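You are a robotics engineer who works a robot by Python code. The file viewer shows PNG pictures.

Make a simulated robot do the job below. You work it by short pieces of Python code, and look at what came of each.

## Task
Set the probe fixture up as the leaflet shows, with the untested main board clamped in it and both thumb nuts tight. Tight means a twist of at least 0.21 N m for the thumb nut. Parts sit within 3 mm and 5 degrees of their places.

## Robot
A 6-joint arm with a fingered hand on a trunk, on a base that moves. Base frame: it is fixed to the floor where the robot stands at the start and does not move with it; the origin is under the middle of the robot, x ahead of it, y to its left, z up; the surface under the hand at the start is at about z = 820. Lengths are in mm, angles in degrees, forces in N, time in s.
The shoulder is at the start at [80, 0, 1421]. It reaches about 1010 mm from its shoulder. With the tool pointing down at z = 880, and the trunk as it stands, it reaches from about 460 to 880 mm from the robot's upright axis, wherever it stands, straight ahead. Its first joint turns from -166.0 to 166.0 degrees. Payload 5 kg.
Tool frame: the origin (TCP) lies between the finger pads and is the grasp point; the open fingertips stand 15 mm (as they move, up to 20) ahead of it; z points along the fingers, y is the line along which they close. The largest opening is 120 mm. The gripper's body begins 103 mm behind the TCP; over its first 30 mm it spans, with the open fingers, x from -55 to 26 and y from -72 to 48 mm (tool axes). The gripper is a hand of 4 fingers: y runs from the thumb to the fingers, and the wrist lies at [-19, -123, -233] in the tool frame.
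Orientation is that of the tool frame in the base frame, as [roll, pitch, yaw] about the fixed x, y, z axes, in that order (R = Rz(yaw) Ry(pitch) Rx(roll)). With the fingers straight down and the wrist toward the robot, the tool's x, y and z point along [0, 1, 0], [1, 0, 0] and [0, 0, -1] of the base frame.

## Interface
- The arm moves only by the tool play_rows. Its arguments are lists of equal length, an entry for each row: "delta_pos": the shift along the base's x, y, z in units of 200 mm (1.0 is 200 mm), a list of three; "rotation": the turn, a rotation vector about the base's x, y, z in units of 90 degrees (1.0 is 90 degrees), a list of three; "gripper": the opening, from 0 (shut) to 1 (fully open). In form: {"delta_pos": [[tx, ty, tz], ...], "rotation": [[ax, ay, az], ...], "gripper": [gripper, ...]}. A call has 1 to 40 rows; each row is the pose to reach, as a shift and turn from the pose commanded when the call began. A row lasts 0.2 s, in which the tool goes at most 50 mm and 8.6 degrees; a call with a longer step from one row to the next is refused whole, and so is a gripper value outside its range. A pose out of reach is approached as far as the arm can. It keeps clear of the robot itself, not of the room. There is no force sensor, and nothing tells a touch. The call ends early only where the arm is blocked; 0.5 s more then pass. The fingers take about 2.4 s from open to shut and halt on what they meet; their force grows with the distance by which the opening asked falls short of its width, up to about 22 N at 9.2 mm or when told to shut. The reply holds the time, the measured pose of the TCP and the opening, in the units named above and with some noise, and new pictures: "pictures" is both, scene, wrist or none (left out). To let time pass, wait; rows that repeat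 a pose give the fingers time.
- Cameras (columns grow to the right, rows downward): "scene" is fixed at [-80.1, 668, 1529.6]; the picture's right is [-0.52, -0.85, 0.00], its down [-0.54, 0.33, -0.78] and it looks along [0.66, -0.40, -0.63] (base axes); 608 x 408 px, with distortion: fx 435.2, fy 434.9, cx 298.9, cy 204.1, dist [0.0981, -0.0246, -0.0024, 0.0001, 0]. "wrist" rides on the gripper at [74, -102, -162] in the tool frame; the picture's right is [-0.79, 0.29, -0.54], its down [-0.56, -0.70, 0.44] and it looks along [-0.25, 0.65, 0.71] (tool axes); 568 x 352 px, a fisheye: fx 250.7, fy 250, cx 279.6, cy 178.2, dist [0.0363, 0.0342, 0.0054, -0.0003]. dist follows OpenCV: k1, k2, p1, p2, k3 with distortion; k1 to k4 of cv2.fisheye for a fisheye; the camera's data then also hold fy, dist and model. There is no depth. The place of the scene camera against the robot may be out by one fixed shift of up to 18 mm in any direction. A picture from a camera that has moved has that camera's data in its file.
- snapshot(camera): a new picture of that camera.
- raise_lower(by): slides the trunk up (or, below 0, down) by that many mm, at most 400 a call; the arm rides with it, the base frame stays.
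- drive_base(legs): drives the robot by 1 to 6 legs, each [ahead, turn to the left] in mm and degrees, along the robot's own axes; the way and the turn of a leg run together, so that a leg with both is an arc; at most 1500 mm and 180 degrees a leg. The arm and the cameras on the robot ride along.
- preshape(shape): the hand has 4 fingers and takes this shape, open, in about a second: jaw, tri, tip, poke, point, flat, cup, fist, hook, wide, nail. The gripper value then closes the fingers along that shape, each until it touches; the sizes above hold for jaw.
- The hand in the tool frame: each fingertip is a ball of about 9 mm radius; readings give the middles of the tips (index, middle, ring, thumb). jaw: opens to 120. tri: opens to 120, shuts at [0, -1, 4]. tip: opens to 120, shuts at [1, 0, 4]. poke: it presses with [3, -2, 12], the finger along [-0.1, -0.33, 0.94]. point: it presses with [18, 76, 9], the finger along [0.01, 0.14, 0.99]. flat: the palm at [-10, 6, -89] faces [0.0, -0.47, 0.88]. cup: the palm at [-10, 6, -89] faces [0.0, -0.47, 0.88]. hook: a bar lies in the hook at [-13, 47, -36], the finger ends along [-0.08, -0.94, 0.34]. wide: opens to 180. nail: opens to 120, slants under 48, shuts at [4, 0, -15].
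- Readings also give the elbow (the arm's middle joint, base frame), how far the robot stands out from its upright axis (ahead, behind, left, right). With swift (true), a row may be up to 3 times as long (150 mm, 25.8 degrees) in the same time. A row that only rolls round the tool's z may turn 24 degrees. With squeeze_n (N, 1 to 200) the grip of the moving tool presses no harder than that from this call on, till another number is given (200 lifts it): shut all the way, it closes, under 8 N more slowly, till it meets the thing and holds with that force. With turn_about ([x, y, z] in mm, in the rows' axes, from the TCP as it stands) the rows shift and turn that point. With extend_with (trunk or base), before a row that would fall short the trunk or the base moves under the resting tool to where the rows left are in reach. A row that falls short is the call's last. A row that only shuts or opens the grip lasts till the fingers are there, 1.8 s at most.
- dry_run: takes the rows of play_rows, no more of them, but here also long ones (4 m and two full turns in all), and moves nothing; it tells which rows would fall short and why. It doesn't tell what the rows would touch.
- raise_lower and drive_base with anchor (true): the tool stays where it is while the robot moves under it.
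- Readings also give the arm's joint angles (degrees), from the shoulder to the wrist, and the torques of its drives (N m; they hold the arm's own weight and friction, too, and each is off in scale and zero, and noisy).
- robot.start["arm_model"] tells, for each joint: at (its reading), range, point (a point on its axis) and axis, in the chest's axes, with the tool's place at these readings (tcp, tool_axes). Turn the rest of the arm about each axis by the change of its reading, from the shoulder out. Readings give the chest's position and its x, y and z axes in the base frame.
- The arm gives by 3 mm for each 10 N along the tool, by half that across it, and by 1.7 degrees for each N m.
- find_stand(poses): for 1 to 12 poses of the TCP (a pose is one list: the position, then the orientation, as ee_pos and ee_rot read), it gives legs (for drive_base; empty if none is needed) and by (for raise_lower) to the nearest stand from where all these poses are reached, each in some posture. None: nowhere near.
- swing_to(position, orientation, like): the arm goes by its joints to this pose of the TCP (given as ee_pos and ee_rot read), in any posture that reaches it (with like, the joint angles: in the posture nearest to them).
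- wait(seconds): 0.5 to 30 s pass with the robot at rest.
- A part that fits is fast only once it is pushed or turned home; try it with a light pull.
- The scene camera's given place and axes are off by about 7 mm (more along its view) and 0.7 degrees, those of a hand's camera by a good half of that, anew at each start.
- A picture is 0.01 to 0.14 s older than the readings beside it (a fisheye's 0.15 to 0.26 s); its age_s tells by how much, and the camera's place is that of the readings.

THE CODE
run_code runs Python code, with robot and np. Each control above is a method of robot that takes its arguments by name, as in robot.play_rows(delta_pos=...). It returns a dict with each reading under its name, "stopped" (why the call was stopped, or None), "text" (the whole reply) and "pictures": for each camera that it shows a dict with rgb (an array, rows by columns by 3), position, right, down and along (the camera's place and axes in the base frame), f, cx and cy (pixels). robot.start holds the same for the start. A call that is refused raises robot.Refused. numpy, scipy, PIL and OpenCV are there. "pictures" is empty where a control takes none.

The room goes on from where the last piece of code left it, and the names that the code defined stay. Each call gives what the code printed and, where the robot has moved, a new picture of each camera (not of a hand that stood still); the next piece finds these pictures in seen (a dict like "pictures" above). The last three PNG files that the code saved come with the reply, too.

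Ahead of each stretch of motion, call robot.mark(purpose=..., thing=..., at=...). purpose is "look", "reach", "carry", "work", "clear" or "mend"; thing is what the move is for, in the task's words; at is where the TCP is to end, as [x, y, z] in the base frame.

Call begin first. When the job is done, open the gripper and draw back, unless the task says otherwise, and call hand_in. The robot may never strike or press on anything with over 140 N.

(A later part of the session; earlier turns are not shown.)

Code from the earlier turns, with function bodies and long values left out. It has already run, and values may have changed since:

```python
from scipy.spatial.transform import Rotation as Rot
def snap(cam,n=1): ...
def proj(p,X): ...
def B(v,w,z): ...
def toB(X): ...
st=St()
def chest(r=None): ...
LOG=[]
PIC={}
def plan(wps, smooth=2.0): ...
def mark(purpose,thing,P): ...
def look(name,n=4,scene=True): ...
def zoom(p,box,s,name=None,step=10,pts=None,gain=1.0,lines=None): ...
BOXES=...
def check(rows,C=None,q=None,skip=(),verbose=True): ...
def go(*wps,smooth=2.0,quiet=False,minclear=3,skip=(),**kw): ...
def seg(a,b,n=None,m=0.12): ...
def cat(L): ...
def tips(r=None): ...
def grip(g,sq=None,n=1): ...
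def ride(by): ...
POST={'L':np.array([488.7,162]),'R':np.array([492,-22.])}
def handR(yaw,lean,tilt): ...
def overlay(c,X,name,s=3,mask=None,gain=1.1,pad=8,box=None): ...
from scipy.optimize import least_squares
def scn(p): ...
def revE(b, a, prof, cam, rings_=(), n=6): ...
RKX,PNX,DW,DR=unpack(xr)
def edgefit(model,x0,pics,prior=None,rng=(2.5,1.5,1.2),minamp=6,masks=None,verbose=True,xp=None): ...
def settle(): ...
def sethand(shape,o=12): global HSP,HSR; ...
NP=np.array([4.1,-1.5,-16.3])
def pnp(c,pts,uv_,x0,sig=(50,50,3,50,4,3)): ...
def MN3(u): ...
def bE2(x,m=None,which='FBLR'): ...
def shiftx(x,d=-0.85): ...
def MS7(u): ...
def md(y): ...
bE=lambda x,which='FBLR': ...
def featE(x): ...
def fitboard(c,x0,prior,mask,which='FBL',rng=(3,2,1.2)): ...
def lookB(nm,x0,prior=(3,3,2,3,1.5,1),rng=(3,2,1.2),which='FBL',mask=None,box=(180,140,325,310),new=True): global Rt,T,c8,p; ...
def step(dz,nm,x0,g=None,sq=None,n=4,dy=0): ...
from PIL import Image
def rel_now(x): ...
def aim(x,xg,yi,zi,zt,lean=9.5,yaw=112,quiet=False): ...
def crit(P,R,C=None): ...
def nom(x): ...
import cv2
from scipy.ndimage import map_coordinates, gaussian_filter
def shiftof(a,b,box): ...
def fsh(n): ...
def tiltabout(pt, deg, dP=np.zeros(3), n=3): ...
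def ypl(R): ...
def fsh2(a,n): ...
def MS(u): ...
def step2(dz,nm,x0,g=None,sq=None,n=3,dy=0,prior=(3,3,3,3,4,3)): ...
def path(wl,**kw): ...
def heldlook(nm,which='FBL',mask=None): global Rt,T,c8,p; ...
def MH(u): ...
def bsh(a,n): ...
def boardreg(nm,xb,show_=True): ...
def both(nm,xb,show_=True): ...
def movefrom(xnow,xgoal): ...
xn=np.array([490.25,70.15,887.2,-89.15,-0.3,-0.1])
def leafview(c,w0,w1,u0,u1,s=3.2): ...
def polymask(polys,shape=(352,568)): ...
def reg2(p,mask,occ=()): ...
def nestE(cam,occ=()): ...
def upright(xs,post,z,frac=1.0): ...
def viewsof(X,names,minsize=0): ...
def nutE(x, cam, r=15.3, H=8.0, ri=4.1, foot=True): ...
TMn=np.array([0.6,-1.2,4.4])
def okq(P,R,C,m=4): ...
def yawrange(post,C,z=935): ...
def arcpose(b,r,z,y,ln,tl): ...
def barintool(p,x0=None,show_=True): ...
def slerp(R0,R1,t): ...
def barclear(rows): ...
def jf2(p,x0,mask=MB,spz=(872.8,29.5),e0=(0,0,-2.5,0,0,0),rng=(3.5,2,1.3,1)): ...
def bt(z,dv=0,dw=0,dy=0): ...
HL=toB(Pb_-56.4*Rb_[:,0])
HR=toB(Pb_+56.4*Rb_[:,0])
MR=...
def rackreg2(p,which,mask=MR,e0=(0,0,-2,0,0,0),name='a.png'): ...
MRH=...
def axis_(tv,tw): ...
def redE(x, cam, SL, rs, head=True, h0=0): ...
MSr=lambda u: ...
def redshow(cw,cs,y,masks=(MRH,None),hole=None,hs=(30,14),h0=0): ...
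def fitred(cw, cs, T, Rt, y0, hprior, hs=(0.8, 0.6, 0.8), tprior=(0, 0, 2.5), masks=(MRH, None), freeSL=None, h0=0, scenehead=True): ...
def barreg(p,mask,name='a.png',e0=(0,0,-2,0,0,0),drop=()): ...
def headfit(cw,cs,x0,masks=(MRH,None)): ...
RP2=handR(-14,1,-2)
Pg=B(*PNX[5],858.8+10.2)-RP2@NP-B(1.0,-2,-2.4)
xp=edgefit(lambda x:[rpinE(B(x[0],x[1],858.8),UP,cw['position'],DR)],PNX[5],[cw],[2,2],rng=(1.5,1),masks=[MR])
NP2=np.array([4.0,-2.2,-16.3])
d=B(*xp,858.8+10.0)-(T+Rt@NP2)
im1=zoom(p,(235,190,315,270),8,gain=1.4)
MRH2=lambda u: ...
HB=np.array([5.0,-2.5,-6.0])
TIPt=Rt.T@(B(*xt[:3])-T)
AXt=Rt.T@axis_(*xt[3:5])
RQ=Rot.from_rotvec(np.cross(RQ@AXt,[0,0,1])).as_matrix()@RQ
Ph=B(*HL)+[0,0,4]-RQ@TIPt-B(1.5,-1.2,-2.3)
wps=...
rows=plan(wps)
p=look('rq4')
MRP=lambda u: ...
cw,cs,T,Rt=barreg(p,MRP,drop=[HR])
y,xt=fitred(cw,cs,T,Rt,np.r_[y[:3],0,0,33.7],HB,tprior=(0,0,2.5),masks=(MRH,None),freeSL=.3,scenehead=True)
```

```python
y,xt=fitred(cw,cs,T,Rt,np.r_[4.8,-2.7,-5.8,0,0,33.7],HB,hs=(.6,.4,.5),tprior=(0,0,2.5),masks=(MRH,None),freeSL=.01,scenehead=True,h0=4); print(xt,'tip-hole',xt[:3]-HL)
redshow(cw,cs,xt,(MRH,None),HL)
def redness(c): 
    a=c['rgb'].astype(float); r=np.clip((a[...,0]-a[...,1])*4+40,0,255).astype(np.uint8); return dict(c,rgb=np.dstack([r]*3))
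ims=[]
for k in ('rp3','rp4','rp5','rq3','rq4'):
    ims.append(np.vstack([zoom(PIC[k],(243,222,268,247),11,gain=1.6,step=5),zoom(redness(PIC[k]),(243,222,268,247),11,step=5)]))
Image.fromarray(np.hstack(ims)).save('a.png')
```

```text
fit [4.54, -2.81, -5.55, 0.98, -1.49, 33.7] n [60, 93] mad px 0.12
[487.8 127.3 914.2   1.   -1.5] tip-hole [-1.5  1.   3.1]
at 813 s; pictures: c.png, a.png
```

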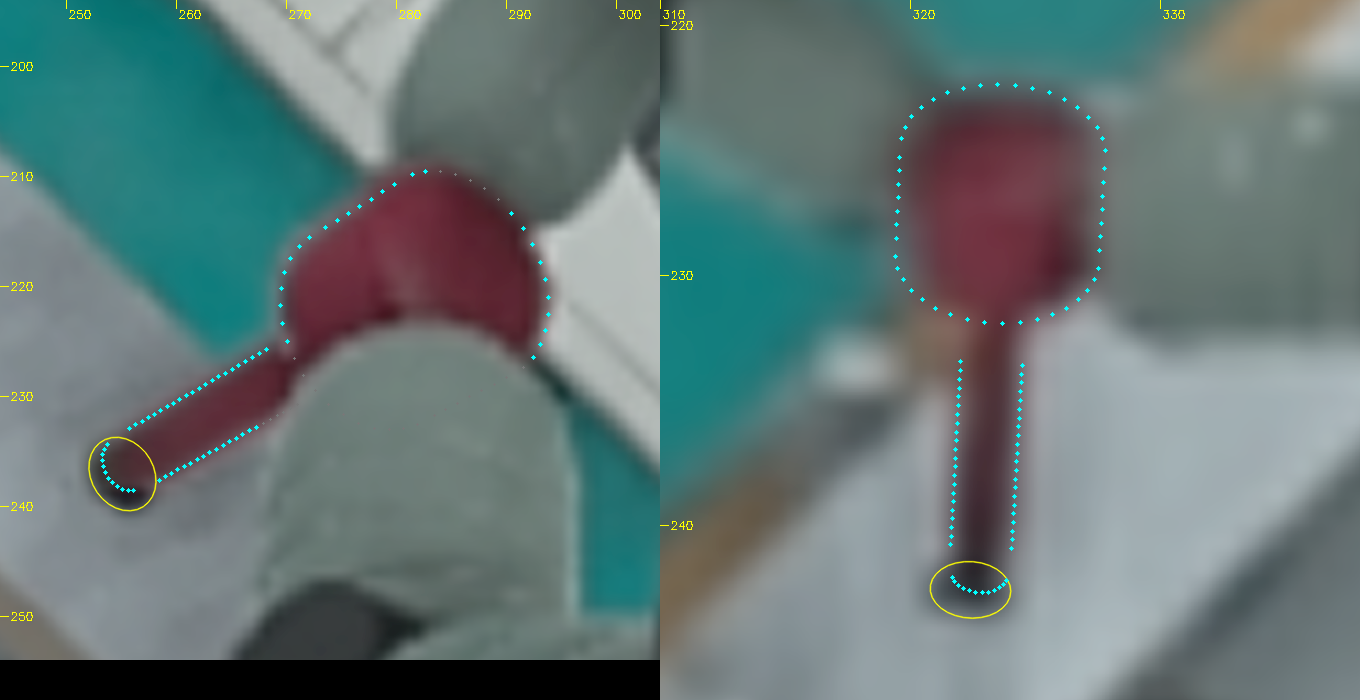

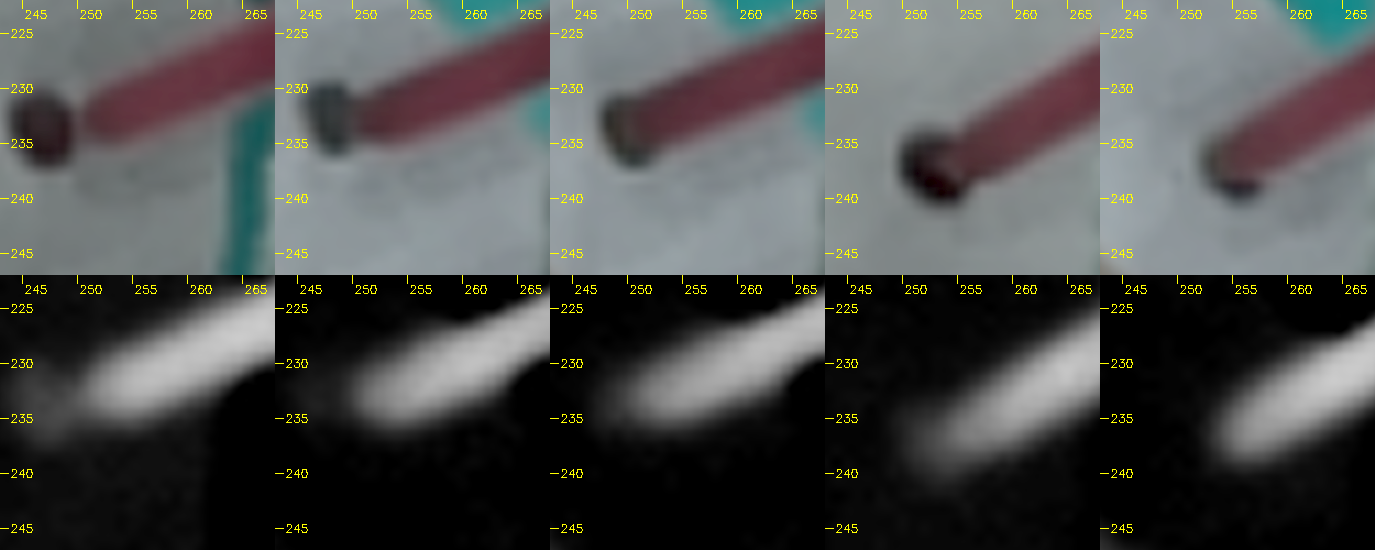

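```python
RSL=33.7
P1,R1=upright(xt,HL,911.1+1.8)
go(dict(P=P1,R=R1,n=2),smooth=1.0,skip=('barF',))
settle()
p=look('rq5')
cw,cs,T,Rt=barreg(p,MRP,name=None,drop=[HR,HL])
y,xt=fitred(cw,cs,T,Rt,np.r_[y[:3],0,0,33.7],y[:3],hs=(.4,.4,.4),tprior=(0,0,2),masks=(MRH,None),freeSL=.01,scenehead=True,h0=4); print(xt,'tip-hole',xt[:3]-HL)
redshow(cw,cs,xt,(MRH,None),HL)
```

```text
rows 3 ik err 0 joint margin 16.1 max dq 0.8 q end [ 61.9   3.1   0.  130.9  12.1 -93.6 -17.9] 
  near: {'postL': (33.4, 20, 2)}
t 813.9 bench [492.4 123.  943.6] err [-0.8 -0.3 -0.7] [0.3 0.2 0.2] w 9.3 q [62.2, 3.0, 0.0, 130.9, 12.5, -93.7, -18.1] stopped None
ew [-0.   0.5 -2.7 -0.   0.2  0.2] es [ 0.1  0.5 -0.2] tool-cmd [ 0.4 -0.8 -2. ]
fit [4.54, -2.71, -5.51, -1.07, 0.29, 33.7] n [60, 93] mad px 0.12
[489.9 126.2 913.7  -1.1   0.3] tip-hole [ 0.6 -0.2  2.6]
at 814 s; pictures: scene, wrist, c.png
```

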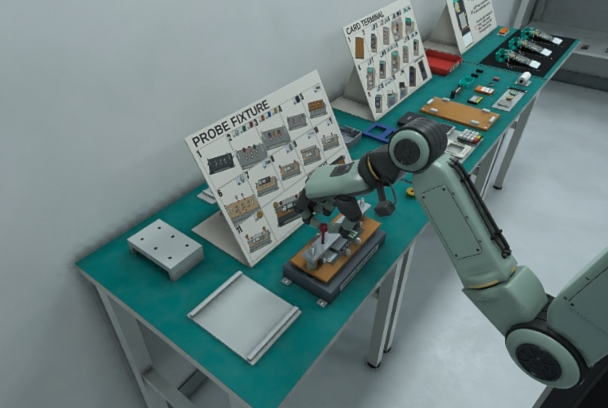

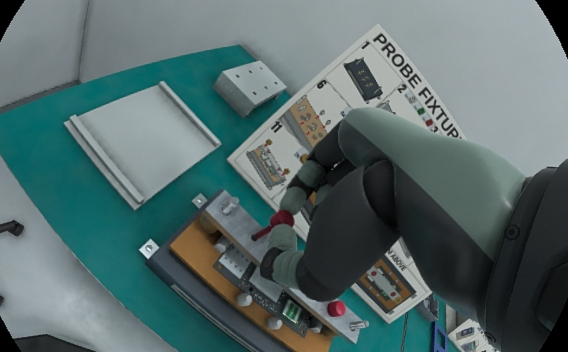

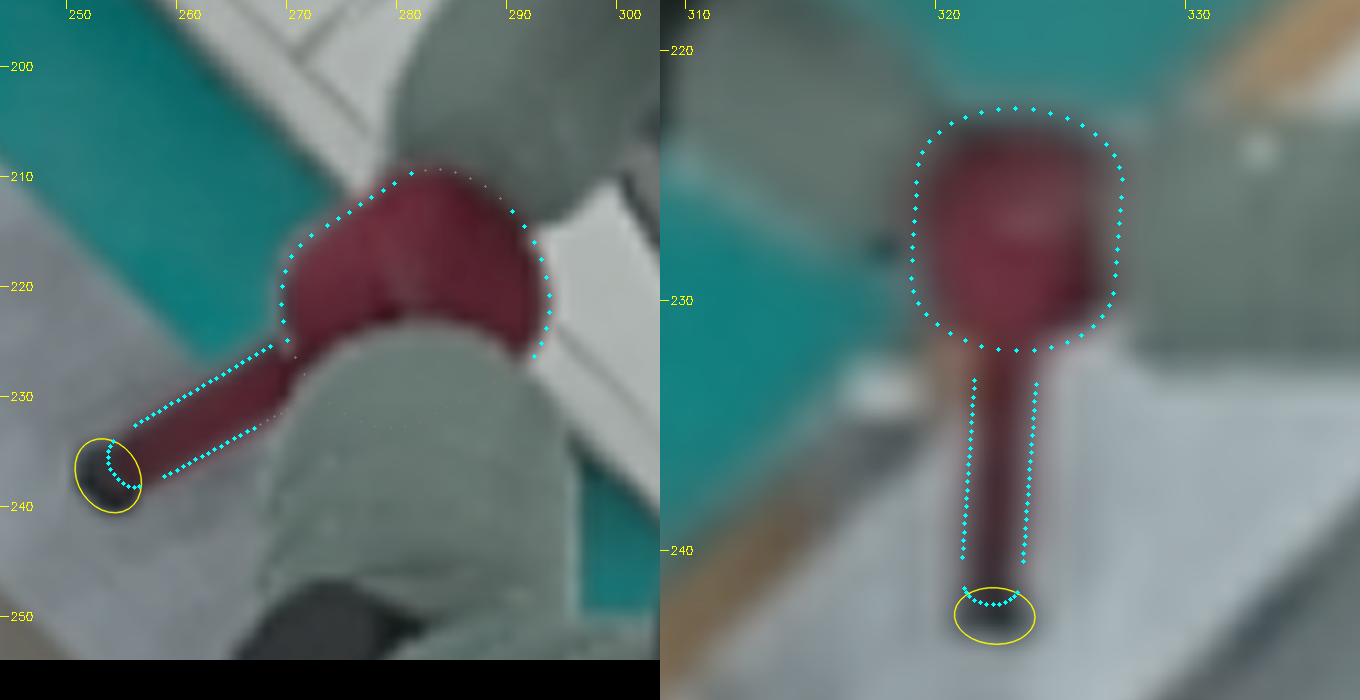

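```python
go(dict(P=st.P+B(-0.35,0.05,-1.5),n=1),dict(P=st.P+B(-0.35,0.05,-10),v=3.5),smooth=1.0,skip=('barF',))
settle()
p=look('rq6')
cw,cs,T,Rt=barreg(p,MRP,name=None,drop=[HR,HL])
y,xt=fitred(cw,cs,T,Rt,np.r_[y[:3],0,0,33.7],y[:3],hs=(.6,.6,.8),tprior=(0,0,3),masks=(MRH,None),freeSL=.01,scenehead=True,h0=10); print(xt,'tip-hole',xt[:3]-HL)
redshow(cw,cs,xt,(MRH,None),HL,h0=10)
```

```text
rows 5 ik err 0 joint margin 16.2 max dq 0.6 q end [ 61.9   2.1   0.  130.   12.  -91.8 -18.3] 
  near: {'postL': (27.3, 20, 4)}
t 815.6 bench [493.  123.5 934.2] err [ 0.2  0.2 -0.1] [0.3 0.2 0.2] w 9.3 q [62.2, 2.1, 0.0, 129.9, 12.4, -91.9, -18.5] stopped None
ew [ 0.4  0.8 -0.9 -0.1  0.1  0.1] es [ 0.1  0.4 -0.3] tool-cmd [ 0.9 -0.6 -2. ]
fit [4.56, -2.69, -5.39, -0.57, -0.21, 33.7] n [58, 94] mad px 0.13
[489.9 126.8 903.6  -0.6  -0.2] tip-hole [ 0.5  0.5 -7.5]
at 816 s; pictures: scene, wrist, c.png
```

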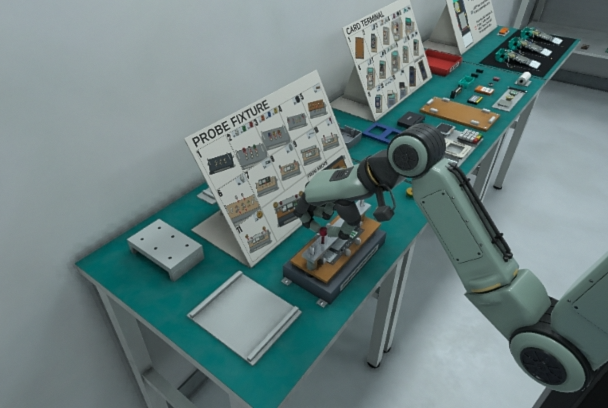

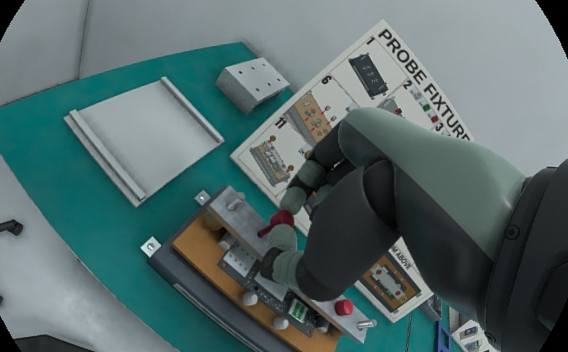

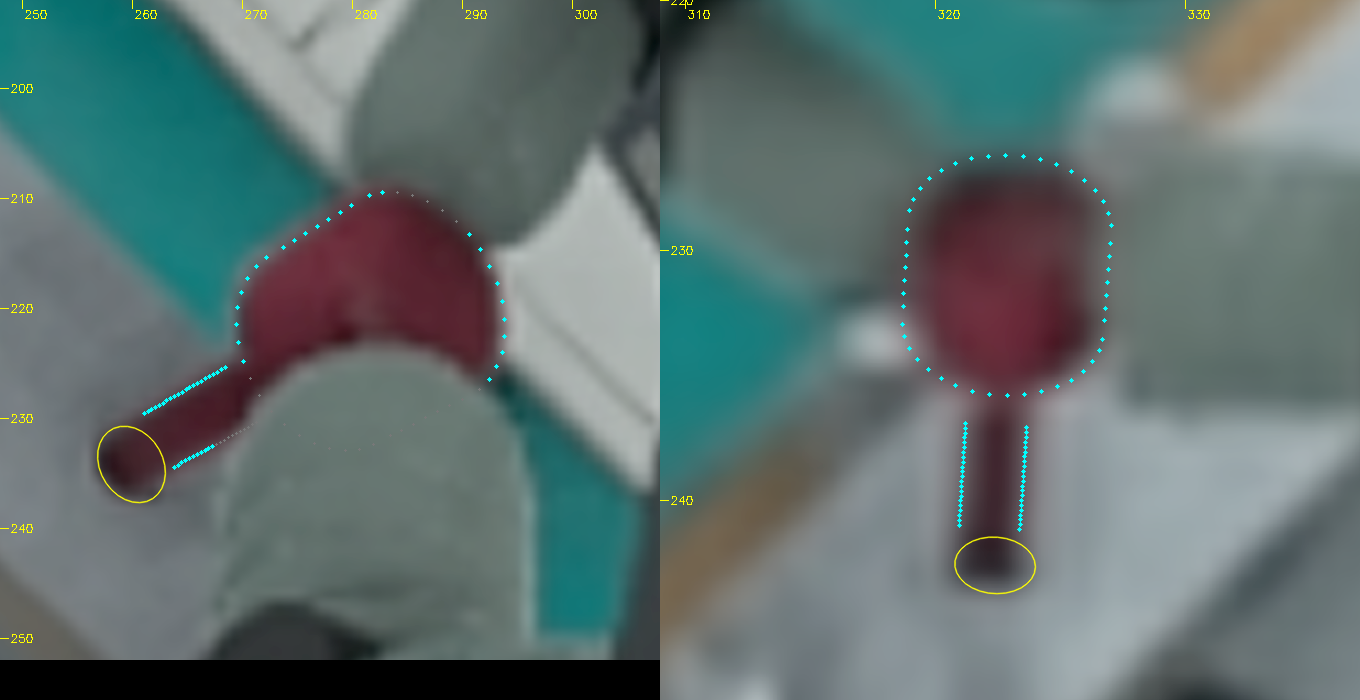

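```python
go(dict(P=st.P+B(-0.2,-0.3,-20),v=7),dict(P=st.P+B(-0.2,-0.3,-26.2),v=3),smooth=1.0,skip=('barF',))
settle(); tips()
p=look('rq7')
cw,cs,T,Rt=barreg(p,MRP,name=None,drop=[HR,HL])
xh=headfit(cw,cs,HL); print('in tool',Rt.T@(B(*xh)-T))
```

```text
rows 6 ik err 0 joint margin 17.4 max dq 1.3 q end [ 62.   -0.2   0.  127.4  12.1 -87.1 -19.4] 
  near: {'postL': (22.4, 20, 2), 'stopL': (28.6, 19, 5), 'wpFL': (34.0, 21, 5), 'board': (30.1, 19, 5), 'spL': (21.3, 20, 5)}
t 817.5 bench [493.7 122.  907.8] err [ 1.1 -1.1 -0.3] [0.3 0.2 0.2] w 9.0 q [62.3, -0.2, 0.0, 127.3, 12.5, -87.0, -19.6] stopped None
tips [  5.7  12.4 -14.3] [  2.9 -17.1 -17. ] mid [  4.3  -2.4 -15.7] gap 11.8 width 8.1
ew [ 0.6  0.5 -1.1  0.1  0.4  0.1] es [0.1 0.3 0.1] tool-cmd [ 0.7 -0.7 -1.8]
fit [489.59, 126.39, 910.69] n [25, 46] mad px 0.26
in tool [ 4.6 -2.3 -4.8]
at 818 s; pictures: scene, wrist, c.png
```

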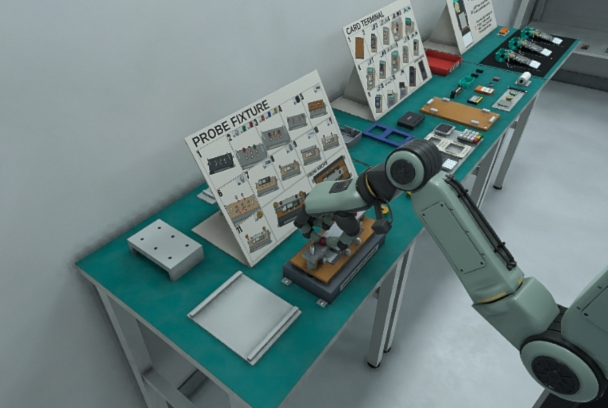

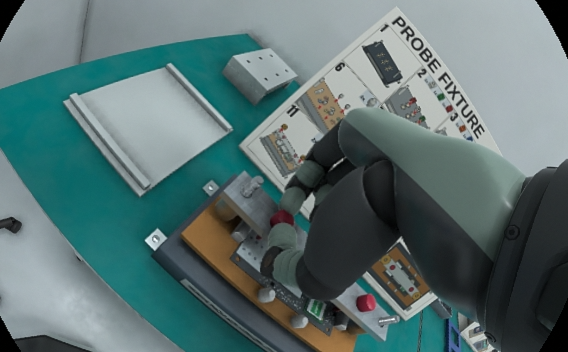

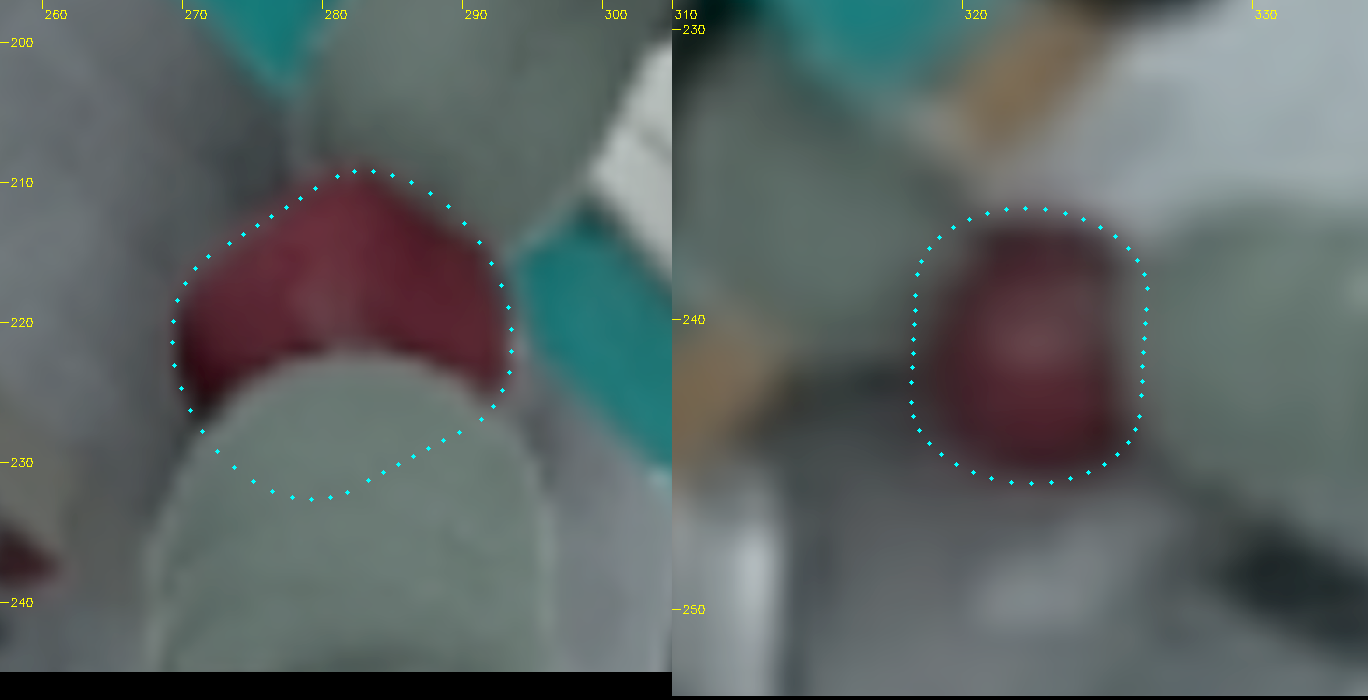

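```python
mark('clear','red pressure pin',st.P+B(0,0,105))
grip(0.22)
BOXES['rpL']=([481,118,911],[498,135,922])
ride(105)
p=look('rq8')
cw,cs,T,Rt=barreg(p,MR,drop=[HR,HL])
for h in (HL,HR):
    xh=headfit(cw,cs,h,masks=(MR,None))
print(TMn)
for k in ('n1','n2','n3'):
    q_=PIC[k]; r=q_['r']; f=np.array(r['fingertips']); print(k,r['time_s'],toB(q_['cmd'][0]),ypl(q_['cmd'][1]),r['gripper_width'],f.tolist(),round(r['chest position'][2]))
print(st.r['text'])
```

```text
t 819.6 bench [493.7 122.  907.8] err [ 1.1 -1.1 -0.3] [0.3 0.2 0.2] w 25.9 q [62.3, -0.2, 0.0, 127.3, 12.5, -87.0, -19.6] stopped None
t 821.5 bench [ 493.1  122.2 1012.8] err [ 0.5 -0.8 -0.3] [0.3 0.2 0.2] w 25.8 q [62.3, -0.3, 0.0, 127.3, 12.5, -87.0, -19.6] stopped None
chest z 1469.0
ew [ 0.7  0.8 -1.1  0.1  0.2  0. ] es [ 0.3  0.6 -0.3] tool-cmd [ 0.6 -1.  -2.4]
fit [488.78, 126.3, 911.01] n [48, 47] mad px 0.15
fit [491.01, 13.5, 910.99] n [50, 40] mad px 0.13
[ 0.6 -1.2  4.4]
n1 709.1 [ 868. -174.  866.] [87.   2.5 -2.5] 49.2 [[0.1, 34.0, 5.1], [-11.5, -4.8, -56.6], [-33.0, -9.4, -66.1], [0.4, -35.8, 4.4]] 1358
n2 714.7 [ 868.2 -169.   855.3] [86.5  2.5 -1.5] 24.9 [[0.1, 20.7, 6.1], [-10.5, -2.5, -69.5], [-33.3, -4.8, -77.9], [0.1, -21.7, 2.8]] 1358
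n3 719.2 [ 492.  -125.   836.3] [28.   2.5 -1.5] 24.9 [[0.1, 20.7, 6.1], [-10.5, -2.5, -69.5], [-33.3, -4.8, -77.9], [0.1, -21.7, 2.8]] 1358
time_s: 821.5
ee_pos: [421.6, 283.5, 1012.8]
ee_rot: [175.5, 2.9, 124.1]
gripper_width: 25.8
shape: nail
fingertips: [[4.8, 22.6, -13.9], [-11.4, -3.8, -55.9], [-33.4, -8.0, -66.4], [2.4, -24.2, -15.6]]
joint angles: [62.3, -0.3, 0.0, 127.3, 12.5, -87.0, -19.6]
joint torques: [1.19, 12.0, 0.63, 8.83, 0.28, 1.37, -0.07]
elbow: [20.1, 135.7, 1060.8]
trunk travel left (down, up): [-749.0, 91.0]
robot x, y, heading: [-35.3, 52.9, 74.0]
stands out: [411.0, 296.0, 338.0, 439.0]
chest position: [-38.3, 54.0, 1469.0]
chest axes: [[0.2763, 0.9611, -0.0001], [-0.9611, 0.2763, 0.0002], [0.0002, 0.0001, 1.0]]
at 821 s; pictures: scene, wrist, a.png, c.png
```

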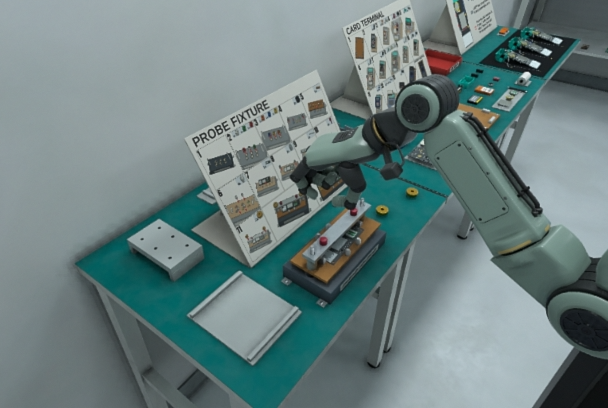

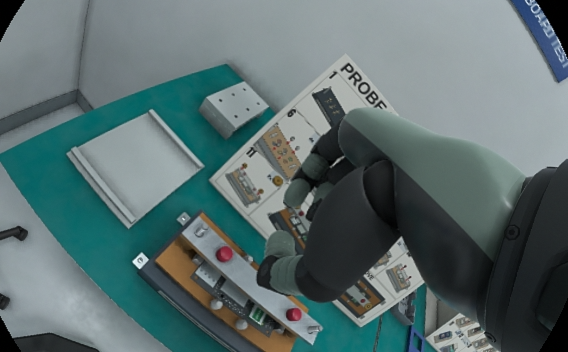

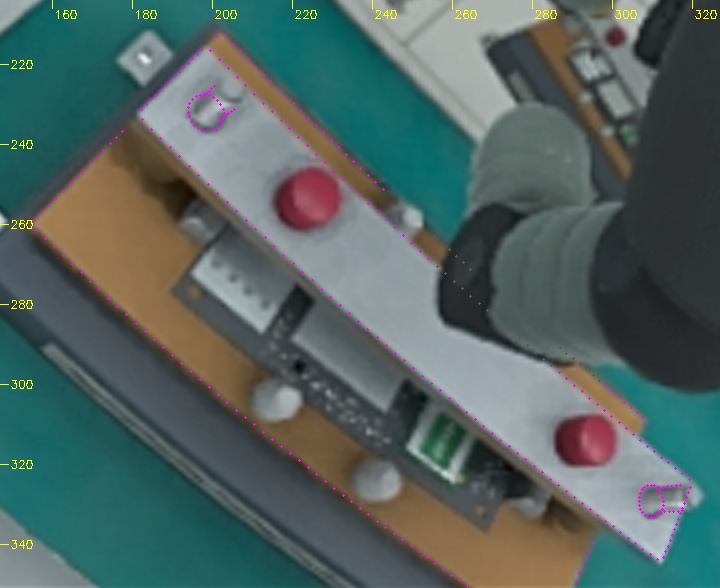

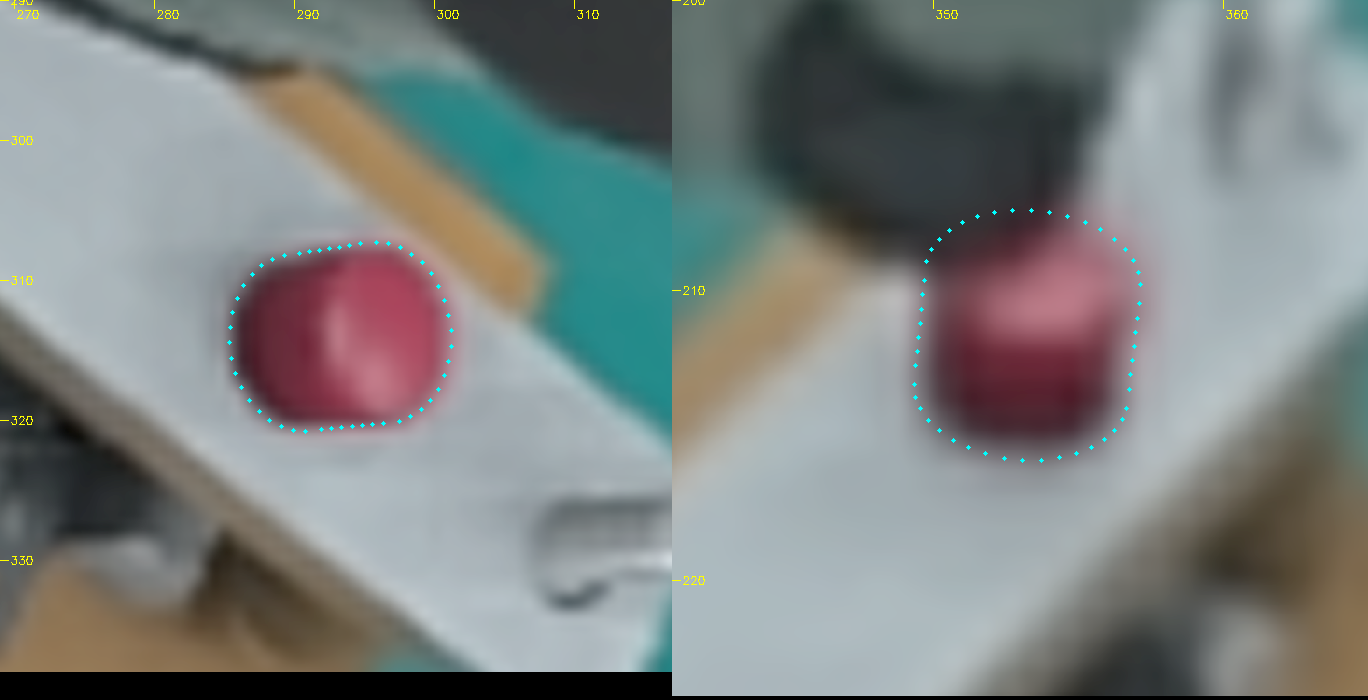

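```python
sethand('tip',40)
for z in (1469,1510,1555):
    C=chest(); C[2,3]=z; print('chest',z)
    for nm,X in (('L',[*POST['L'],940]),('Llow',[*POST['L'],922]),('R',[*POST['R'],940]),('Rlow',[*POST['R'],922]),('nutB',[490,-125,830]),('nutA',[467,-237.5,830]),('nutAup',[467,-237.5,960])):
        ok=[]
        for yw in range(-180,181,5):
            R=handR(yw,2.5,-1.5); qs=[q for q in okq(B(*X)-R@TMn,R,C) if q[5]<0]
            if qs: ok.append(yw)
        print('  ',nm,ok[0] if ok else None,ok[-1] if ok else None,len(ok))
R=handR(0,2.5,-1.5); q=[q for q in okq(B(*POST['R'],925),R,chest()) if q[5]<0][0]; print(q)
print(robot.start['arm_model'])
tq=np.array([l['joint torques'] for l in LOG[-40:]]); 
for l in LOG[-14:]: print(l['time_s'],l['joint torques'],l['joint angles'])
s_=robot.snapshot(camera='wrist'); print({k:v for k,v in s_.items() if k!='pictures'}.keys())
```

```text
chest 1469
   L -70 85 32
   Llow -75 90 34
   R -95 70 34
   Rlow -100 75 36
   nutB -170 105 56
   nutA -155 65 45
   nutAup -125 60 38
chest 1510
   L -80 95 36
   Llow -80 100 37
   R -105 80 38
   Rlow -110 85 40
   nutB -150 85 48
   nutA -140 50 39
   nutAup -135 100 48
chest 1555
   L -90 110 41
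   Llow -95 120 44
   R -115 95 43
   Rlow -125 110 48
   nutB -135 65 41
   nutA -125 35 33
   nutAup -170 80 51
[ 79.6   0.4   0.  111.9  14.2 -76.3 -25.4]
{'at': [-11.04, 42.09, 0.0, 106.59, -7.13, -112.04, 6.17], 'range': [[-164.0, 164.0], [-66.0, 124.0], [0.0, 0.0], [2.0, 147.0], [-164.0, 164.0], [-115.0, 115.0], [-172.0, 172.0]], 'point': [[79.8, -0.1, 105.1], [79.8, -0.1, 0.1], [160.2, 15.6, -90.5], [375.9, 57.7, -276.0], [463.9, 74.8, -203.2], [581.8, 97.8, -5.8], [623.9, 97.8, -61.7]], 'axis': [[0.0001, 0.0, -1.0], [0.1914, -0.9815, 0.0], [0.0, 0.0, 0.0], [0.1914, -0.9815, 0.0], [0.5101, 0.0995, 0.8543], [0.0858, -0.9942, 0.0645], [0.6018, 0.0001, -0.7986]], 'slides': [False, False, False, False, False, False, False], 'tcp': [704.7, 117.3, -238.8], 'tool_axes': [[0.0, 1.0, 0.0001], [1.0, 0.0, 0.0], [0.0, 0.0001, -1.0]]}
790.9 [0.76, 12.93, 0.63, 9.33, 0.43, 1.26, -0.08] [77.6, 2.7, 0.0, 117.8, 19.4, -85.8, -39.5]
792.4 [1.04, 12.1, 0.63, 9.53, 0.51, 1.38, -0.04] [78.1, 1.1, 0.0, 118.3, 20.8, -82.7, -41.1]
794.0 [0.72, 12.05, 0.79, 8.92, 0.55, 1.38, -0.06] [78.2, 0.5, 0.0, 117.4, 20.9, -81.4, -41.7]
796.0 [1.09, 11.61, 0.7, 9.66, 0.59, 1.22, -0.1] [78.1, -0.7, 0.0, 114.0, 21.2, -77.1, -43.3]
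798.0 [1.08, 11.94, 0.62, 9.31, 0.65, 1.25, -0.06] [78.1, -0.7, 0.0, 114.0, 21.2, -77.1, -43.3]
802.0 [1.68, 32.94, 0.61, 9.22, -0.68, 1.26, -0.12] [40.9, 53.6, 0.0, 35.0, -21.2, -55.2, 33.3]
805.5 [1.33, 33.79, 0.88, 9.37, -0.87, 1.29, -0.05] [41.1, 55.3, 0.0, 27.6, -22.8, -49.8, 35.9]
807.0 [1.34, 34.26, 0.59, 9.17, -0.75, 1.22, -0.06] [41.1, 55.3, 0.0, 27.4, -22.8, -49.7, 35.9]
809.0 [1.34, 33.53, 0.63, 9.59, -0.79, 1.32, -0.07] [41.1, 53.0, 0.0, 39.5, -20.3, -58.7, 31.6]
812.5 [0.93, 12.31, 0.83, 8.28, 0.16, 1.44, -0.06] [63.0, 3.7, 0.0, 130.4, 13.9, -95.0, -17.4]
813.9 [0.97, 12.38, 0.64, 8.52, 0.19, 1.58, -0.11] [62.2, 3.0, 0.0, 130.9, 12.5, -93.7, -18.1]
815.6 [1.72, 11.9, 0.57, 8.07, 0.38, 1.59, -0.13] [62.2, 2.1, 0.0, 129.9, 12.4, -91.9, -18.5]
817.5 [1.65, 11.48, 0.62, 8.4, 0.33, 1.51, -0.1] [62.3, -0.2, 0.0, 127.3, 12.5, -87.0, -19.6]
819.6 [1.38, 11.3, 0.91, 8.74, 0.3, 1.45, -0.13] [62.3, -0.2, 0.0, 127.3, 12.5, -87.0, -19.6]
dict_keys(['stopped', 'text', 'taken'])
at 821 s; pictures: none, as the robot has not moved
```

```python
RN=handR(52,2.5,-1.5); offn=B(1.0,-1.2,-2.3)
s=scn(snap('scene',6))
xn=edgefit(lambda x:[nutE([x[0],x[1],833,x[2]],s['position'])],[490,-125,0],[s],[4,4,20],rng=(2,1.3,1),masks=[None]); 
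xa=edgefit(lambda x:[nutE([x[0],x[1],833,x[2]],s['position'])],[467,-237.5,0],[s],[4,4,20],rng=(2,1.3,1),masks=[None]); 
Pg=B(xn[0],xn[1],830.2)-RN@TMn-offn
mark('reach','thumb nut',Pg)
st.r=robot.preshape(shape='tip'); st.g=1; sethand('tip',50)
wps=[dict(P=B(492,-50,985),R=slerp(st.R,RN,0.7),g=0.5),dict(P=Pg+B(0,3,80),R=RN,g=0.38),dict(P=Pg+B(0,0,24),v=25)]
check(plan(wps+[dict(P=Pg)]),skip=('nutB',))
go(*wps)
settle(); tips()
p=look('nb1'); Image.fromarray(p['rgb']).resize((1136,704),Image.BICUBIC).save('b.png')
```

```text
Traceback (most recent call last):
  File "code486", line 3, in <module>
    xn=edgefit(lambda x:[nutE([x[0],x[1],833,x[2]],s['position'])],[490,-125,0],[s],[4,4,20],rng=(2,1.3,1),masks=[None]);
  File "code213", line 22, in edgefit
    s_=least_squares(f,x,loss=rho,f_scale=1.0); x=s_.x
  File "code213", line 20, in f
    r=[(((proj(p,X)-e)*n).sum(1)*w)[ok]/0.4 for p,(X,T),(e,n,ok,w) in zip(pics,model(x),data)]
          ~~~~~~~~~^~
ValueError: operands could not be broadcast together with shapes (68,2) (71,2)
at 821 s; pictures: none, as the robot has not moved
```

```python
def nutC(x,cam,r=15.05,H=8.0,ri=4.1):
    # x: v,w,z of the top face's middle, tilts
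    a=axis_(*(x[3:5] if len(x)>3 else (0,0))); b=B(*x[:3])-H*a
    return revE(b,a,[(0,r),(H,r)],cam,[(H,r,0,360,48),(H,ri,0,360,20),(0,r,-80,80,22)],n=3)
xn=edgefit(lambda x:[nutC([x[0],x[1],833],s['position'])],[490,-125],[s],[4,4],rng=(2,1.3,1),masks=[None]); 
xa=edgefit(lambda x:[nutC([x[0],x[1],833],s['position'])],[467,-237.5],[s],[4,4],rng=(2,1.3,1),masks=[None]); 
overlay(s,np.r_[nutC([*xn,833],s['position'])[0],nutC([*xa,833],s['position'])[0]],'a.png',16)
Pg=B(xn[0],xn[1],830.2)-RN@TMn-offn
mark('reach','thumb nut',Pg)
st.r=robot.preshape(shape='tip'); st.g=1; sethand('tip',50)
wps=[dict(P=B(492,-50,985),R=slerp(st.R,RN,0.7),g=0.5),dict(P=Pg+B(0,3,80),R=RN,g=0.38),dict(P=Pg+B(0,0,24),v=25)]
check(plan(wps+[dict(P=Pg)]),skip=('nutB',))
go(*wps)
settle(); tips()
p=look('nb1'); Image.fromarray(p['rgb']).resize((1136,704),Image.BICUBIC).save('b.png')
```

```text
fit [490.81, -127.24] n [83] mad px 0.14
fit [467.74, -237.85] n [89] mad px 0.15
rows 12 ik err 0 joint margin 13.1 max dq 10.5 q end [ 96.8  22.5   0.   67.2  38.6 -90.8 -95.5] 
  near: {'postR': (32.5, 20, 5), 'barF': (33.9, 20, 6), 'table': (20.8, 21, 11)}
rows 11 ik err 0 joint margin 13.0 max dq 11.0 q end [ 96.8  22.2   0.   71.7  38.7 -94.1 -92.9] 
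  near: {'postR': (31.6, 20, 5), 'nutB': (14.9, 19, 10), 'barF': (34.8, 20, 6)}
t 825.2 bench [ 490.3 -127.   860.8] err [-0.5 -1.5 -0.2] [ 0.   0.  -0.1] w 45.0 q [96.9, 22.2, 0.0, 71.7, 38.6, -94.2, -93.0] stopped None
tips [-0.7 32.5  5.6] [ -0.2 -33.6   3. ] mid [-0.4 -0.6  4.3] gap 48.2 width 45.0
at 826 s; pictures: scene, wrist, a.png, b.png
```

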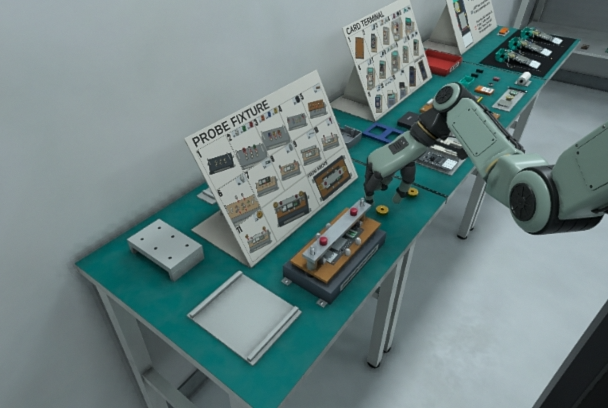

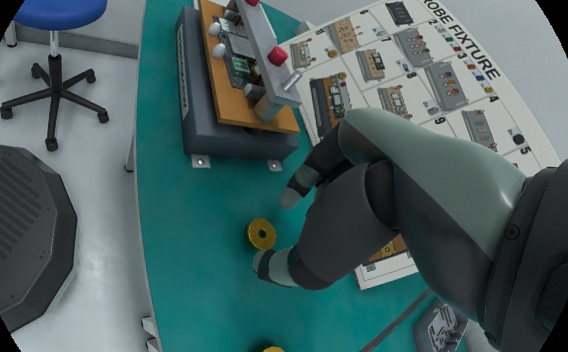

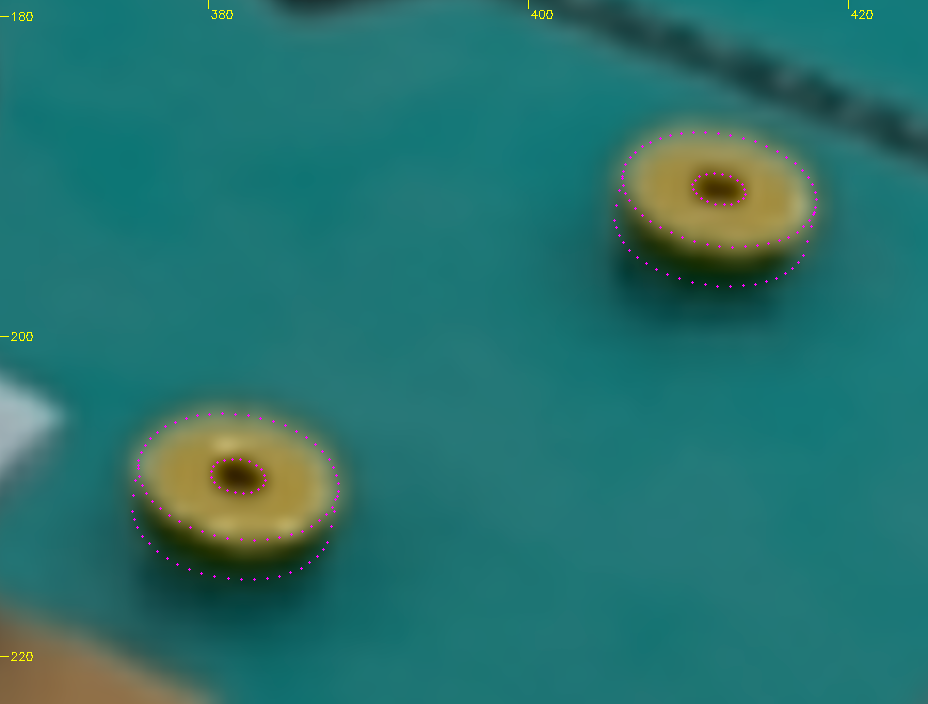

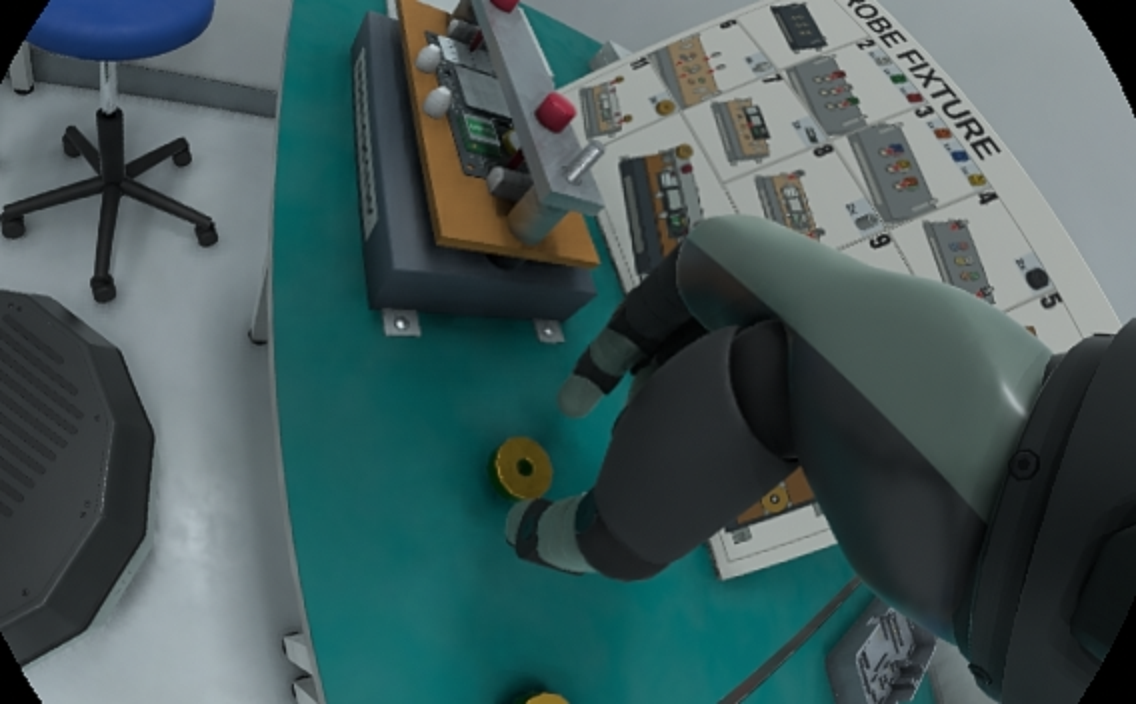

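```python
MTO=polymask([[(340,115),(305,150),(290,175),(277,198),(281,210),(296,208),(308,203),(298,243),(272,249),(256,248),(250,262),(255,280),(290,290),(320,293),(395,235),(430,275),(480,320),(500,352),(568,352),(568,160),(520,170),(400,115),(360,105)]])
cw,cs,T,Rt=barreg(p,MTO,drop=[HR,HL])
def nutP(x,cam,r=15.3,H=8.0,ri=4.1):
    # 12-gon top only, with tilts: x = v,w,z, tv,tw, angle
    a=axis_(x[3],x[4]); c=B(*x[:3]); e1=B(1,0,0)-a*(a@B(1,0,0)); e1/=np.linalg.norm(e1); e2=np.cross(a,e1)
    t=np.radians(x[5]+30*np.arange(13)); V=c+r*(np.cos(t)[:,None]*e1+np.sin(t)[:,None]*e2)
    return cat([seg(p0+(p1-p0)*0.12,p0+(p1-p0)*0.88,5) for p0,p1 in zip(V[:-1],V[1:])])
def nutshow(cams,x,masks,hs=(22,13),name='c.png',ang=None,extra=None):
    ims=[]
    for c,h,m in zip(cams,hs,masks):
        X=nutC(x,c['position'])[0]
        if ang is not None: X=np.r_[X[-42:],nutP([*x[:5],ang],c['position'])[0]]
        U=proj(c,X); u=proj(c,B(*x[:3])-[0,0,4])[0].round(); s_=700//(2*h); im=zoom(c,(u[0]-h,u[1]-h,u[0]+h,u[1]+h),s_,gain=1.5); ok=m(U) if m else np.ones(len(U),bool)
        for q_,o in zip(U,ok): cv2.circle(im,(int((q_[0]-u[0]+h)*s_),int((q_[1]-u[1]+h)*s_)),2 if o else 1,(255,0,255) if o else (120,120,120),-1)
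        if extra is not None:
            for q_ in proj(c,extra(c['position'])): cv2.circle(im,(int((q_[0]-u[0]+h)*s_),int((q_[1]-u[1]+h)*s_)),2,(0,255,255),-1)
        ims.append(np.pad(im,((0,700-im.shape[0]),(0,0),(0,0))))
    Image.fromarray(np.hstack(ims)).save(name)
def nutangle(cw,x,mask):
    # corner direction (bench deg, mod 30) from the rim's radial profile
    res=[]
    X0=edgefit(lambda z:[tuple(a[6:54] for a in nutC(x,cw['position']))],[0.],[cw],[1],rng=(1.2,),masks=[mask],minamp=4,verbose=False)
    a=axis_(x[3],x[4]); c=B(*x[:3]); e1=B(1,0,0)-a*(a@B(1,0,0)); e1/=np.linalg.norm(e1); e2=np.cross(a,e1)
    t=np.radians(np.arange(0,360,2.)); D=np.cos(t)[:,None]*e1+np.sin(t)[:,None]*e2; rr=np.arange(13.2,17,0.05)
    U=proj(cw,(c+rr[None,:,None]*D[:,None,:]).reshape(-1,3)); a_=cw['rgb'].astype(float); g=a_[...,0]+0.3*a_[...,1]
    pr=map_coordinates(g,[U[:,1],U[:,0]],order=3).reshape(len(t),-1); d=-(pr[:,14:]-pr[:,:-14]); k=np.abs(d).argmax(1); amp=np.abs(d).max(1); r=rr[7:-7][k]
    ok=mask(proj(cw,c+15.5*D))&mask(proj(cw,c+17*D))&mask(proj(cw,c+13*D))&(amp>8)&(k>0)&(k<d.shape[1]-1)
    A=np.c_[np.ones(len(t)),np.cos(t),np.sin(t),np.cos(2*t),np.sin(2*t),np.cos(3*t),np.sin(3*t),np.cos(12*t),np.sin(12*t)]
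    co=least_squares(lambda z:np.r_[(A[ok]@z-r[ok])/0.15,z[1:7]/0.3],np.r_[15,np.zeros(8)],loss='soft_l1').x
    ang=np.degrees(np.arctan2(co[8],co[7]))/12%30; print('corner at %.1f amp %.2f r %.2f n %d'%(ang,np.hypot(co[7],co[8]),co[0],ok.sum())); return ang
x=edgefit(lambda x:[nutC(x,c['position']) for c in (cw,cs)],[*xn,833,0,0],[cw,cs],[3,3,1,.5,.5],rng=(2,1.3,1),masks=[MTO,None],minamp=4)
ang=nutangle(cw,x,MTO)
nutshow((cw,cs),x,(MTO,None),ang=ang)
print('pinch over nut top',toB(T+Rt@TMn)-x[:3],ypl(Rt))
```

```text
ew [ 0.3 -0.7 -2.9 -0.2  0.1 -0.1] es [ 0.4  0.5 -0.5] tool-cmd [-0.6 -2.7 -2. ]
fit [490.61, -127.01, 831.91, -0.18, -0.17] n [81, 90] mad px 0.19
corner at 16.9 amp 0.18 r 15.06 n 147
pinch over nut top [-1.4 -1.7 22.6] [51.9  2.5 -1.3]
at 826 s; pictures: a.png, c.png
```

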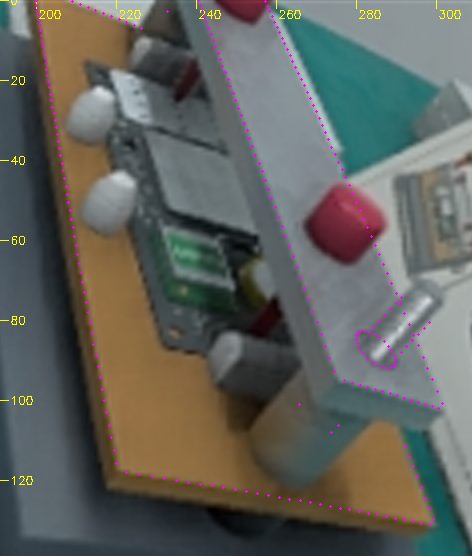

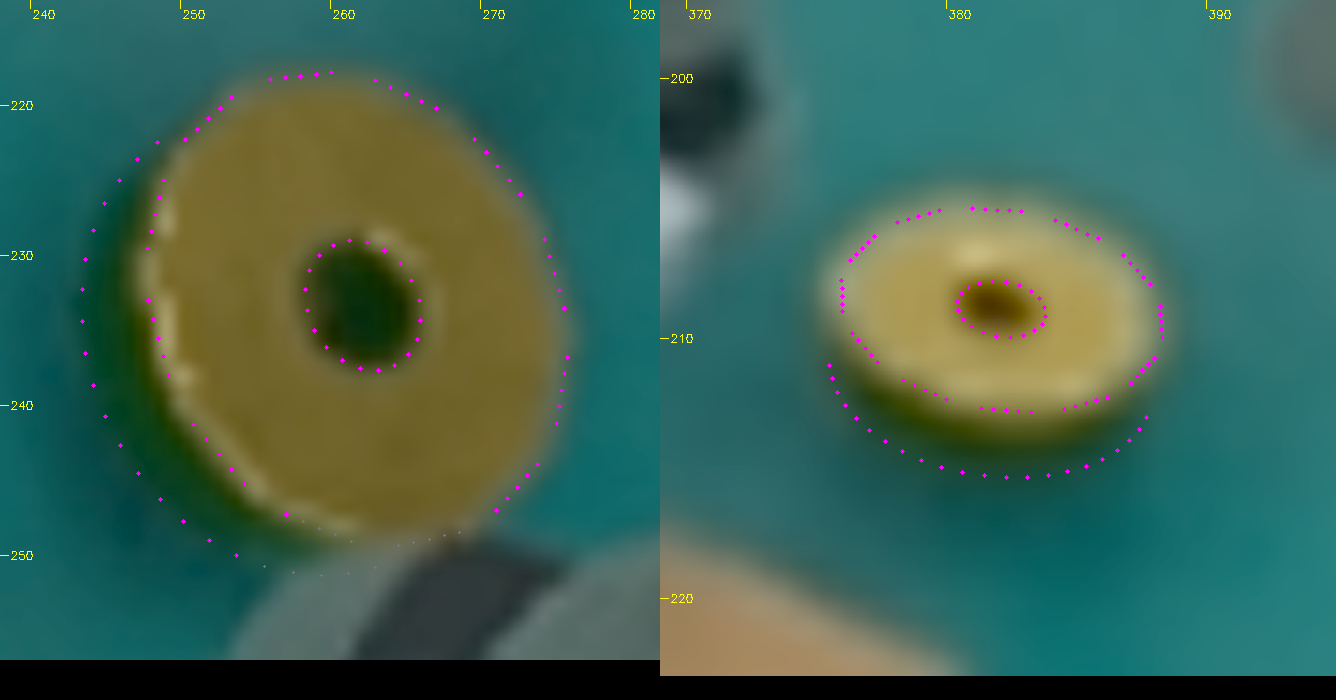

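```python
RN=handR(62,2.5,-1.5); TMn=np.array([0.2,-0.8,4.4])
D=RN@Rt.T; Pn=B(x[0],x[1],829.5)
P1=Pn+D@(st.P-(T+Rt@TMn)); R1=D@st.R
go(dict(P=P1+B(0,0,10),R=R1,g=0.35,v=10,n=2),dict(P=P1,v=6),skip=('nutB',),smooth=1.5)
grip(0,sq=10); tips()
p=look('nb2'); Image.fromarray(zoom(p,(240,185,320,265),9,gain=1.5)).save('b.png')
```

```text
rows 6 ik err 0 joint margin 19.1 max dq 4.1 q end [  96.1   26.2    0.    61.    38.   -94.8 -104.5] 
  near: {'nest': (33.7, 24, 5), 'barF': (34.6, 26, 4), 'table': (19.7, 21, 5)}
t 827.0 bench [ 491.  -123.9  835.9] err [ 0.  -0.2 -0.1] [-0.2  0.  -0.1] w 42.5 q [96.2, 26.3, 0.0, 61.1, 37.9, -94.7, -104.5] stopped None
t 828.7 bench [ 490.7 -123.8  835.7] err [-0.3 -0.1 -0.3] [-0.2  0.  -0.1] w 22.9 q [96.1, 26.2, 0.0, 61.2, 37.8, -94.7, -104.4] stopped None
tips [ 1.3 17.4  4.4] [ -0.3 -23.5   2.4] mid [ 0.5 -3.1  3.4] gap 23.0 width 22.9
at 829 s; pictures: scene, wrist, b.png
```

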